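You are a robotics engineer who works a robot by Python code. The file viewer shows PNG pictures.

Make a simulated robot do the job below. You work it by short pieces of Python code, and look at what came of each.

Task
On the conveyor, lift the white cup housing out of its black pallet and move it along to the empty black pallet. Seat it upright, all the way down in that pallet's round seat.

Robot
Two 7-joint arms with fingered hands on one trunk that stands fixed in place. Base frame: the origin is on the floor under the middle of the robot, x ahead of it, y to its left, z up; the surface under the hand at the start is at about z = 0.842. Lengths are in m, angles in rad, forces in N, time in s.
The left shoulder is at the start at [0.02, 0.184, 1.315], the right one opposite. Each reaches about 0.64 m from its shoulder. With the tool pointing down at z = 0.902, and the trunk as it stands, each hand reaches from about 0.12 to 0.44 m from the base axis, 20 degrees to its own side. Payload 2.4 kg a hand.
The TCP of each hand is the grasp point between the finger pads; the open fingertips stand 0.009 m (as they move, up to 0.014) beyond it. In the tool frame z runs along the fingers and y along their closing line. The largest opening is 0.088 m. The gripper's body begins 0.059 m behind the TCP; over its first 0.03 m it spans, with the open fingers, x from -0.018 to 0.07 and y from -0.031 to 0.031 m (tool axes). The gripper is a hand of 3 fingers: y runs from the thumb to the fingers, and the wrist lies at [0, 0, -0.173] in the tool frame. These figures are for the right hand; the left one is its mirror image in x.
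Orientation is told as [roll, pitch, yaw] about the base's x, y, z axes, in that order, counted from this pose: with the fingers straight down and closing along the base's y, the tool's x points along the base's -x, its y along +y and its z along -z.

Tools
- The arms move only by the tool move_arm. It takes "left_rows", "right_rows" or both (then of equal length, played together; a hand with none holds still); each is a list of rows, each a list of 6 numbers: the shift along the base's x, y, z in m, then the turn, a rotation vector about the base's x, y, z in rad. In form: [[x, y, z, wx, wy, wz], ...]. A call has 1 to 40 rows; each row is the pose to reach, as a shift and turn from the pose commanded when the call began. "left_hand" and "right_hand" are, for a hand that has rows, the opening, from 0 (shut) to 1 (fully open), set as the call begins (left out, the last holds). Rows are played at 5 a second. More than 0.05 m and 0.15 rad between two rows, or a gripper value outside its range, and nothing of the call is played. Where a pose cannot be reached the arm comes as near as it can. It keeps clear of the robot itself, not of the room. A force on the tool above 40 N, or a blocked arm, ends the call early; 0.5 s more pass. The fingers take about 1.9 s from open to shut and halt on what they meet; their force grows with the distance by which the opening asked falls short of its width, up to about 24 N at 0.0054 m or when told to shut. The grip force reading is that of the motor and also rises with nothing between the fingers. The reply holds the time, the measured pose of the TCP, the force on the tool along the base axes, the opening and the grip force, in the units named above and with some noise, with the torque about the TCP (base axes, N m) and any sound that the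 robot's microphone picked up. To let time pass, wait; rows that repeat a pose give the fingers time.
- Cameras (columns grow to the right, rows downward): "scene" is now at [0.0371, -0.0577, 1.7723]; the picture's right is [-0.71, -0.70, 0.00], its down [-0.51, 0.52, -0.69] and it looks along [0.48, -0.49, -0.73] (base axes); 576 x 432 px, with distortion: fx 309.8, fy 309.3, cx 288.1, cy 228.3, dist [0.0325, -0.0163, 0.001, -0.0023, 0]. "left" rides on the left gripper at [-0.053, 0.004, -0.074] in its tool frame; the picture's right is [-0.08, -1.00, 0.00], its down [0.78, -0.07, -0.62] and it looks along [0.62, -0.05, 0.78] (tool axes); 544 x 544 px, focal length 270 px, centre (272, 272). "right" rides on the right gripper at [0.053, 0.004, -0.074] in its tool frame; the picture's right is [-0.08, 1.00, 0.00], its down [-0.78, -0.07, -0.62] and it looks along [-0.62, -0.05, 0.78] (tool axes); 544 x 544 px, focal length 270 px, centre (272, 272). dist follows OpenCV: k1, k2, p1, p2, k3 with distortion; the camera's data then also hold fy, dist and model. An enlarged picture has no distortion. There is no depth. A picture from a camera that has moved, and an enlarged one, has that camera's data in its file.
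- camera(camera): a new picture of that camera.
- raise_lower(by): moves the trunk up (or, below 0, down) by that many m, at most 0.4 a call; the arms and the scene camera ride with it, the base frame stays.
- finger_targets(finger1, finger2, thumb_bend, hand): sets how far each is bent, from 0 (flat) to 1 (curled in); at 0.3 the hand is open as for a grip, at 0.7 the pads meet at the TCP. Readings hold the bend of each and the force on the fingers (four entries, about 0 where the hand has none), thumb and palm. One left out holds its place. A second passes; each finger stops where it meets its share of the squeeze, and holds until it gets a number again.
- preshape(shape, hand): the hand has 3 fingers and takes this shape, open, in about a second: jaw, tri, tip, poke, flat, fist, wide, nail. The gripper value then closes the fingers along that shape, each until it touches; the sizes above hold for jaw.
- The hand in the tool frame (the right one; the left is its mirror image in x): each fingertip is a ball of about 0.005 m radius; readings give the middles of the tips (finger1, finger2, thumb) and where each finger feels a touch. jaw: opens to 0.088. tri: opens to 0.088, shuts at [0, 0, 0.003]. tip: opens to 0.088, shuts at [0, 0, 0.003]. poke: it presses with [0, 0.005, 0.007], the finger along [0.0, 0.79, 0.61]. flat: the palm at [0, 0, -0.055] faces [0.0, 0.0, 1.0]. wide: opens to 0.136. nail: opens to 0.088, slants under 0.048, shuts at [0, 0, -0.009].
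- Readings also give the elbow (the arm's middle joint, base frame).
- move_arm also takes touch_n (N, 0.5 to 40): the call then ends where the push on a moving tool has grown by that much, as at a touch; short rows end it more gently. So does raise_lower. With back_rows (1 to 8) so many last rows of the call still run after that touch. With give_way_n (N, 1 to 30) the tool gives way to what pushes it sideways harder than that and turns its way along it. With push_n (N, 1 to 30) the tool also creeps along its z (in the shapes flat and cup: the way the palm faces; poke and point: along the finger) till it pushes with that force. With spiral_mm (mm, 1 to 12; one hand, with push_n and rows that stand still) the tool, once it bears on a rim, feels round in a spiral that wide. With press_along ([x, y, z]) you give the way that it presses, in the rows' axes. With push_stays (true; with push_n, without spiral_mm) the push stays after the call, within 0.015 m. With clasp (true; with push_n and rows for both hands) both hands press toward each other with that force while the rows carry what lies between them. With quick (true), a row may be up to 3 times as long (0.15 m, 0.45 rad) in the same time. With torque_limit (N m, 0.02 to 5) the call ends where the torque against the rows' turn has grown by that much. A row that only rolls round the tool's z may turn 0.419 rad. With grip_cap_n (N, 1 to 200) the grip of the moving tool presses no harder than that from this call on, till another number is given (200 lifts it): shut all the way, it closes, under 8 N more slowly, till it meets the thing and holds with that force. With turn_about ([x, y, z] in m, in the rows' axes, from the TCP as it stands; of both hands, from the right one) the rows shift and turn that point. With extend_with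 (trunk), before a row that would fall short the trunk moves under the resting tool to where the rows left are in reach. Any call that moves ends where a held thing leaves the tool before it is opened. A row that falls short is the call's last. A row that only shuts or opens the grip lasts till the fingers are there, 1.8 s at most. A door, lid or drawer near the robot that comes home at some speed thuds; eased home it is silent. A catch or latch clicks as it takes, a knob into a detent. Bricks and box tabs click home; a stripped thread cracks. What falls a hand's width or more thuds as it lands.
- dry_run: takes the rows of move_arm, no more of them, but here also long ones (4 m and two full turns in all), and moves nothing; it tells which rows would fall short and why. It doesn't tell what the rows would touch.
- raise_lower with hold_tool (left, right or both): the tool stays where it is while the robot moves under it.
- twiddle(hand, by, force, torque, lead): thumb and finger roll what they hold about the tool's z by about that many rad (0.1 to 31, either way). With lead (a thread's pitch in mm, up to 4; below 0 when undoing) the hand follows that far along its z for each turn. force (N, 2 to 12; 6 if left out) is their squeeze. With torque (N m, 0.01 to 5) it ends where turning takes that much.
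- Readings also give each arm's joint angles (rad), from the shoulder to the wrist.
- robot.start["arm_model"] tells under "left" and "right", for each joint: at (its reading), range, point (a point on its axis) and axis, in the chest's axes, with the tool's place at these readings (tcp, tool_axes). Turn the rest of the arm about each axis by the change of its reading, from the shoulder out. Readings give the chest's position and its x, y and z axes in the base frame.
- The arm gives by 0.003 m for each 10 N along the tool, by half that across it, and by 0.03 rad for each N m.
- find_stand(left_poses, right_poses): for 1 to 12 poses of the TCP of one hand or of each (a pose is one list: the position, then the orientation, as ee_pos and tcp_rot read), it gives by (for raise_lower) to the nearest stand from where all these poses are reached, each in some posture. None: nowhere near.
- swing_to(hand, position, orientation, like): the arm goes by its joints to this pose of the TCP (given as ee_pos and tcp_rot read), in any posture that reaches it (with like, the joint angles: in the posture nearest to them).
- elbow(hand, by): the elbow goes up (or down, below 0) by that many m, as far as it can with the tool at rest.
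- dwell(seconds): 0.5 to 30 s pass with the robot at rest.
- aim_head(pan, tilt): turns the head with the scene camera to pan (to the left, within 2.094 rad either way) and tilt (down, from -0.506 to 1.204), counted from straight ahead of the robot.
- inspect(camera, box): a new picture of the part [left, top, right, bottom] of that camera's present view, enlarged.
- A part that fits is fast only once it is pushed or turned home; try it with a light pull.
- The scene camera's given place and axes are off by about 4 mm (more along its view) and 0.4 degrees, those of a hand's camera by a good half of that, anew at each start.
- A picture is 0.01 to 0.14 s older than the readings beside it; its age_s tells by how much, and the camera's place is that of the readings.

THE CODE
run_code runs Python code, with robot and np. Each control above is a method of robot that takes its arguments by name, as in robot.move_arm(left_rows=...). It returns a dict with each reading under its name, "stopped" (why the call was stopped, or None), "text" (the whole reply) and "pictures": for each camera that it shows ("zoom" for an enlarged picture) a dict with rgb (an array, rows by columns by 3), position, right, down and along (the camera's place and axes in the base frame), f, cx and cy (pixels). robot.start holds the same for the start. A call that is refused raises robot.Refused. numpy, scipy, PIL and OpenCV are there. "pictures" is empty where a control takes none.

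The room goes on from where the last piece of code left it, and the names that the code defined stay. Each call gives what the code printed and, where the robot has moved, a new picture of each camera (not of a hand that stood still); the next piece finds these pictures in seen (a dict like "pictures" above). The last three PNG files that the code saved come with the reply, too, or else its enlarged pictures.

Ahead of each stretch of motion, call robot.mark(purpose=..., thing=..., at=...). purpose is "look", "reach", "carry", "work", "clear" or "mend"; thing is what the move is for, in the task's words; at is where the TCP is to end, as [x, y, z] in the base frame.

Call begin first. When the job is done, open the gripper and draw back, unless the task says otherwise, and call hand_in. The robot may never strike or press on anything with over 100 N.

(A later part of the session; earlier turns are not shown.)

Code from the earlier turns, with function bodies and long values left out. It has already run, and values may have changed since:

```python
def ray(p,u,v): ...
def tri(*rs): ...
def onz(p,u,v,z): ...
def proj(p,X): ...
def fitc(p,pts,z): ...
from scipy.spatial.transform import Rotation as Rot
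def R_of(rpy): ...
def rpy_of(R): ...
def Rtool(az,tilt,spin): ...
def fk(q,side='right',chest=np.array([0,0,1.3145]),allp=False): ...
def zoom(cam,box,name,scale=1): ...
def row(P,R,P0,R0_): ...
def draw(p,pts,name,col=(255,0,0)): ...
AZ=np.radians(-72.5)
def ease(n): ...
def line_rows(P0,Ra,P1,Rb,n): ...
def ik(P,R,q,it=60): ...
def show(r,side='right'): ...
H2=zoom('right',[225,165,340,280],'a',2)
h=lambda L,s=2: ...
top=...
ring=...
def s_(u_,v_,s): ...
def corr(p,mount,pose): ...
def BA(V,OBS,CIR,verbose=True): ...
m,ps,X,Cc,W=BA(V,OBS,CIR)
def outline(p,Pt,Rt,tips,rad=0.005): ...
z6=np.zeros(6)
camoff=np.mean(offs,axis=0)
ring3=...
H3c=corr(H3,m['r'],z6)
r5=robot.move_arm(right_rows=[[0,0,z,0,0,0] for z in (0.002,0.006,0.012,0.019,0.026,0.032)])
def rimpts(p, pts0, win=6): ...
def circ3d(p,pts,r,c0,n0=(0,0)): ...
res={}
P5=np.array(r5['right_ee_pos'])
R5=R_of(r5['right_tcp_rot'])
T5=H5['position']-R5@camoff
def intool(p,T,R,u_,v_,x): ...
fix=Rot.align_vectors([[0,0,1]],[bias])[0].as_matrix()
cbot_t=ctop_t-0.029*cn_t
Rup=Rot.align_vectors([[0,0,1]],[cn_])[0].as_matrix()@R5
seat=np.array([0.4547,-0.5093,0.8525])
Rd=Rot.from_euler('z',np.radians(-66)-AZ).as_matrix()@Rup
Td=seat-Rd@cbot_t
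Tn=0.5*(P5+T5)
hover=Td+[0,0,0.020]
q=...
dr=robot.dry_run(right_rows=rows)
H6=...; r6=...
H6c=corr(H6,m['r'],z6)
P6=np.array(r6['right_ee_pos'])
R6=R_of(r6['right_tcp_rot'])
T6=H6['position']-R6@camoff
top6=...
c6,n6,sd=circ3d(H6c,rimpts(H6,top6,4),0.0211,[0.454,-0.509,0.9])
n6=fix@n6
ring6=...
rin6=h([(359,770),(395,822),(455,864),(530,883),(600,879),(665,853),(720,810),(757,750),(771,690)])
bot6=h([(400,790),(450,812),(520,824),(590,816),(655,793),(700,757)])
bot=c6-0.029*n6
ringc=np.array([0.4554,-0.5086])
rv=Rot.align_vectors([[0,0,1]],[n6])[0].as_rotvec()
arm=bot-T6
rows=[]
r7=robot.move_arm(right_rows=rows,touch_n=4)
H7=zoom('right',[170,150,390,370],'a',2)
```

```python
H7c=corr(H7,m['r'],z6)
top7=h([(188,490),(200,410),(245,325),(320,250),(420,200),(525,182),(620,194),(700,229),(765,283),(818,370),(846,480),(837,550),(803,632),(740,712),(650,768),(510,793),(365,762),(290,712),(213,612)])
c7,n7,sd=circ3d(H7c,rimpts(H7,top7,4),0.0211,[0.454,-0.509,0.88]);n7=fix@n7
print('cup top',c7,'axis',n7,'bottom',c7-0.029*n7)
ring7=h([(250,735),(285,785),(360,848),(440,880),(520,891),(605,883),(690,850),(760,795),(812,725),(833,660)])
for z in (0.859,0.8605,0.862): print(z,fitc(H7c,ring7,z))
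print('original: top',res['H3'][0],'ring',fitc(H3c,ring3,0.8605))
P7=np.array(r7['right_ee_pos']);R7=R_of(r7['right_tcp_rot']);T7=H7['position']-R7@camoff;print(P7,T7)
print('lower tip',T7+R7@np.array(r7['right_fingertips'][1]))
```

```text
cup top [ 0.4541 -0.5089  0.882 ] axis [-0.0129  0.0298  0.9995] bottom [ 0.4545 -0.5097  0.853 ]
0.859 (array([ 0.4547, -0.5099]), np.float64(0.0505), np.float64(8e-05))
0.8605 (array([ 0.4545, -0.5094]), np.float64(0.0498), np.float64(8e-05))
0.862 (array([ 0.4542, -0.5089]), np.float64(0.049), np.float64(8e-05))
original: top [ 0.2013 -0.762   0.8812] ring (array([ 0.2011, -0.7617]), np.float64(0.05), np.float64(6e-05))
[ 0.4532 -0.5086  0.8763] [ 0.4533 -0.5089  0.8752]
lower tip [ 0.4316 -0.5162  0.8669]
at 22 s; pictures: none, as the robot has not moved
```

```python
robot.mark(purpose='clear',thing='white cup housing',at=[float(x) for x in P7])
r8=robot.move_arm(right_rows=[[0,0,0,0,0,0]],right_hand=0.58)
show(r8)
H8=zoom('right',[170,150,390,370],'a',2)
H8c=corr(H8,m['r'],z6)
c8,n8,sd=circ3d(H8c,rimpts(H8,top7,9),0.0211,[0.454,-0.509,0.88]);print(c8,fix@n8,sd)
```

```text
t 23.5 stopped None
  ee_pos [0.4533, -0.5096, 0.8759]
  tcp_rot [0.005, 1.017, 1.994]
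  force [0.2, 0.0, -0.5]
  wrist_torque [0.01, 0.02, -0.02]
  grip_width 0.0495
  grasp_force 0.0
  finger forces [0.0, 0.2, 0.1, 0.1, 0.1, 0.1]
  fingertips [[0.0078, 0.0299, 0.0022], [-0.0079, 0.0308, 0.0033], [-0.0001, -0.032, 0.0029]]
  joint angles [1.772, -0.042, -1.302, 1.112, -2.14, 0.433, -1.257]
  elbow [0.2585, -0.2015, 0.9891]
  chest [0.0004, 0.0002, 0.9476] left [0.276, -0.0013, 0.714] [0.1, 0.1, 0.4]
[ 0.4554 -0.5078  0.881 ] [-0.0043 -0.0036  1.    ] 0.17219197490109556
at 24 s; pictures: scene, right, a.png
```

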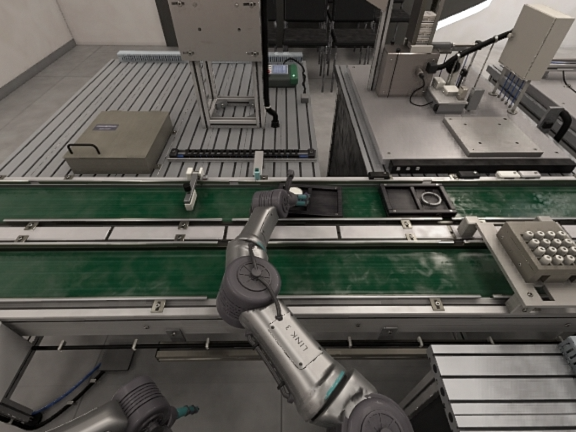

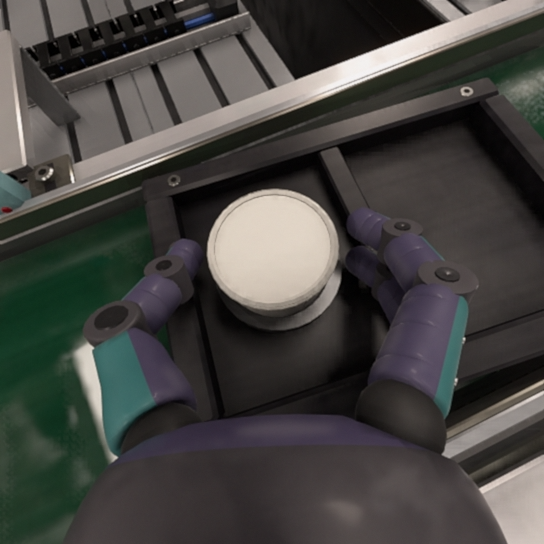

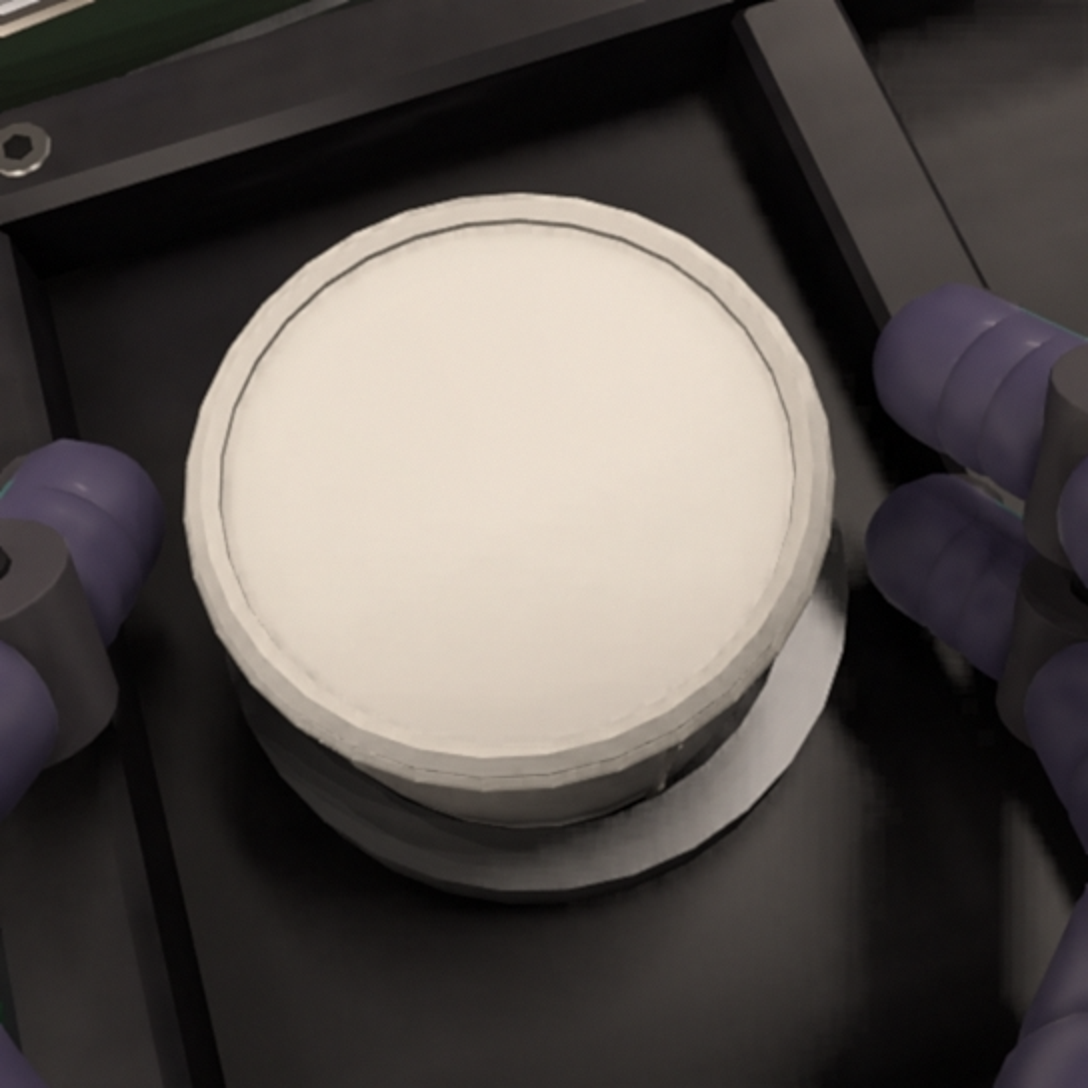

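```python
ud=np.array([np.cos(np.radians(-66)),np.sin(np.radians(-66)),0])
P8=np.array(r8['right_ee_pos'])
d1=-0.02*ud+[0,0,0.022];d2=-0.055*ud+[0,0,0.085]
rowsA=[list(d1*s)+[0,0,0] for s in (0.15,0.5,1.0)]
rowsB=[list(d2*s)+[0,0,0] for s in ease(7)]
print(robot.dry_run(right_rows=rowsA+[list(d1+d2)+[0,0,0]])['text'])
robot.mark(purpose='clear',thing='white cup housing',at=[float(x) for x in P8+d1+d2])
r9=robot.move_arm(right_rows=rowsA)
if r9['stopped'] is None:
    r9=robot.move_arm(right_rows=rowsB,right_hand=1.0)
show(r9)
F9=robot.camera(camera='right')['pictures']['right']
uv=proj(F9,[0.455,-0.509,0.87]);print(uv)
H9=zoom('right',[int(uv[0]-50),int(uv[1]-50),int(uv[0]+50),int(uv[1]+50)],'a',2)
S9=zoom('scene',[260,150,470,240],'b',2)
```

```text
every row is in reach
right fingertips at the last pose, as now bent (base frame): [[0.397, -0.459, 0.989], [0.393, -0.451, 0.975], [0.452, -0.429, 0.981]]
t 26.4 stopped None
  ee_pos [0.4217, -0.4413, 0.983]
  tcp_rot [0.005, 1.017, 1.995]
  force [-0.5, -0.1, -0.2]
  wrist_torque [-0.02, -0.01, 0.03]
  grip_width 0.0879
  grasp_force 0.0
  finger forces [0.1, 0.0, 0.0, 0.1, 0.0, 0.1]
  fingertips [[0.0074, 0.0495, 0.0028], [-0.008, 0.0506, 0.0031], [0.0004, -0.0506, 0.0029]]
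  joint angles [2.056, -0.339, -1.368, 1.407, -2.206, 0.611, -1.361]
  elbow [0.2295, -0.131, 1.0517]
  chest [0.0004, 0.0003, 0.9476] left [0.276, -0.0013, 0.714] [0.2, 0.1, -0.4]
[275.9855 226.8695]
at 26 s; pictures: scene, right, a.png, b.png
```

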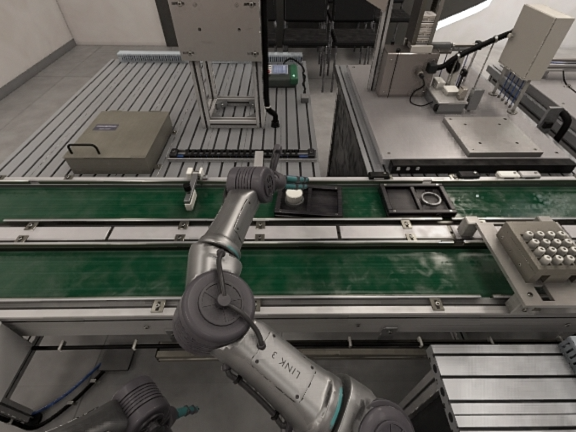

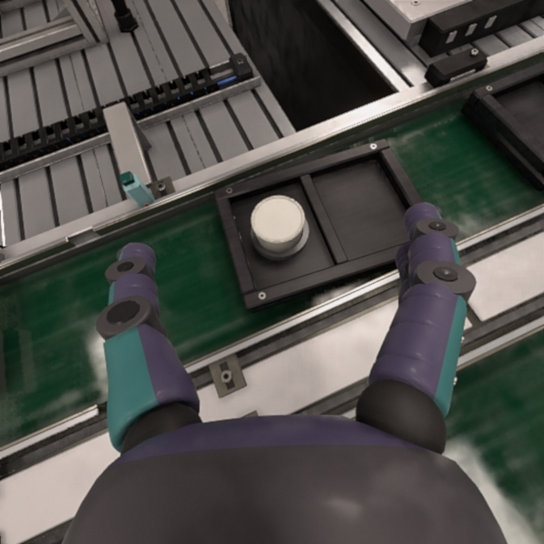

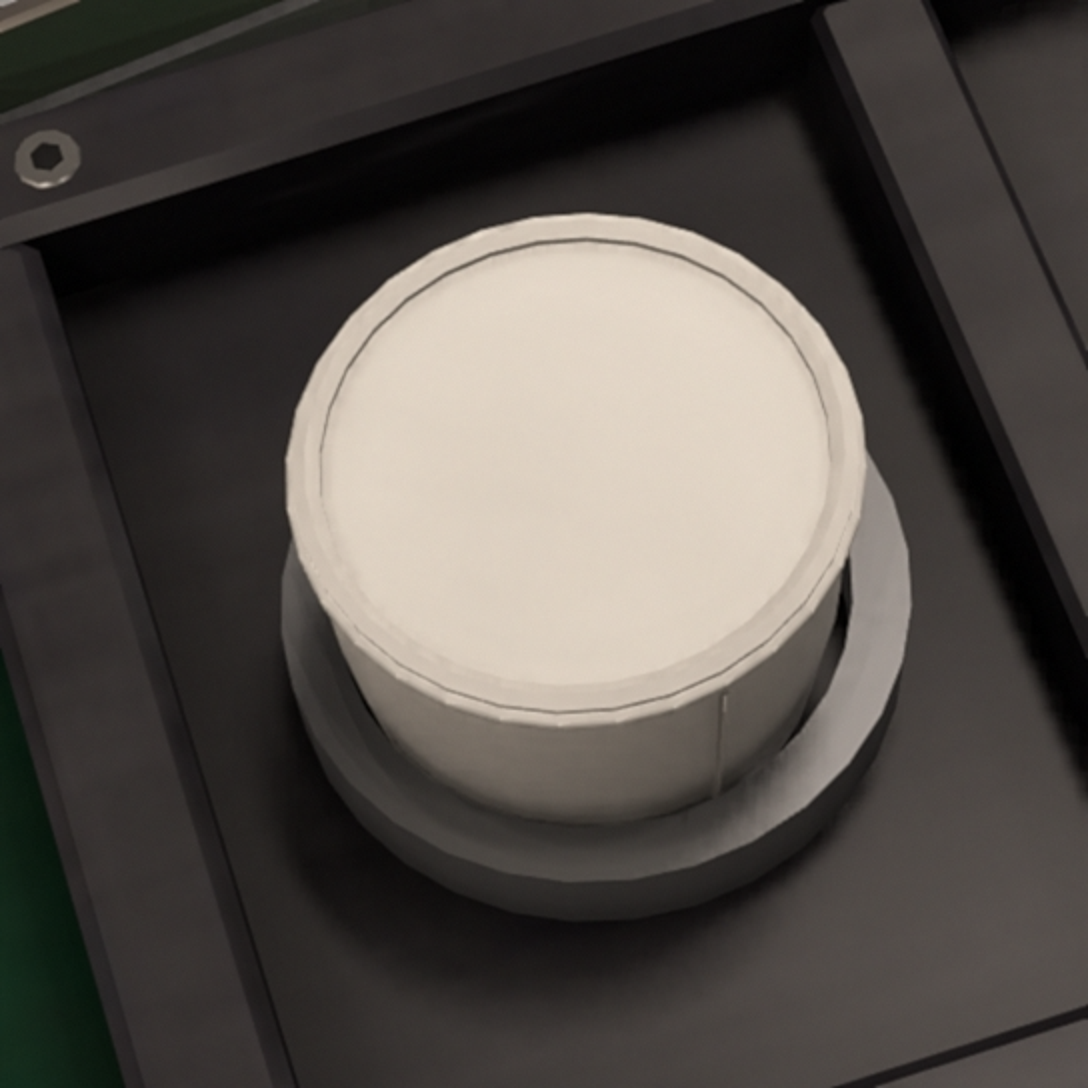

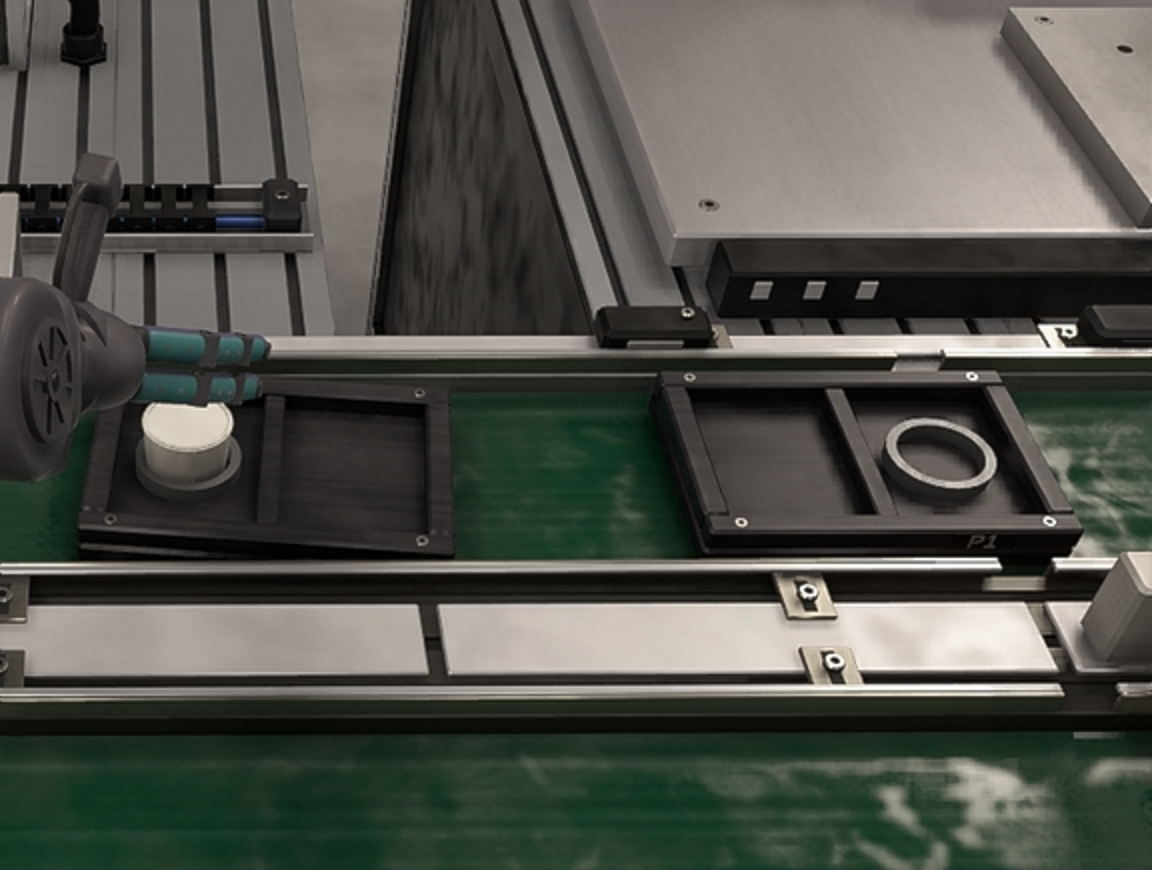

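```python
H9c=corr(H9,m['r'],z6)
top9=h([(285,470),(298,405),(340,330),(410,264),(500,223),(585,212),(670,225),(750,264),(815,325),(855,400),(866,470),(850,550),(805,625),(730,686),(650,717),(560,727),(440,705),(355,640),(300,555)])
c9,n9,sd=circ3d(H9c,rimpts(H9,top9,4),0.0211,[0.454,-0.509,0.88]);print(c9,np.degrees(np.arccos((fix@n9)[2])))
ring9=h([(281,615),(292,675),(330,755),(395,825),(480,868),(570,882),(660,872),(745,838),(820,785),(880,710),(911,610),(905,545)])
print(fitc(H9c,ring9,0.8605),fitc(H9c,top9,0.8815))
print('orig',fitc(corr(H2,m['r'],z6),ring,0.8605),fitc(corr(H2,m['r'],z6),top,0.8815))
```

```text
[ 0.4544 -0.5086  0.8811] 0.6242557392970643
(array([ 0.4541, -0.5093]), np.float64(0.0499), np.float64(0.0002)) (array([ 0.4543, -0.5083]), np.float64(0.0423), np.float64(0.00018))
orig (array([ 0.2009, -0.7636]), np.float64(0.0502), np.float64(0.00013)) (array([ 0.2011, -0.7636]), np.float64(0.0428), np.float64(0.00016))
at 26 s; pictures: none, as the robot has not moved
```

Request:
hand_in()

```text
Handed in.
```

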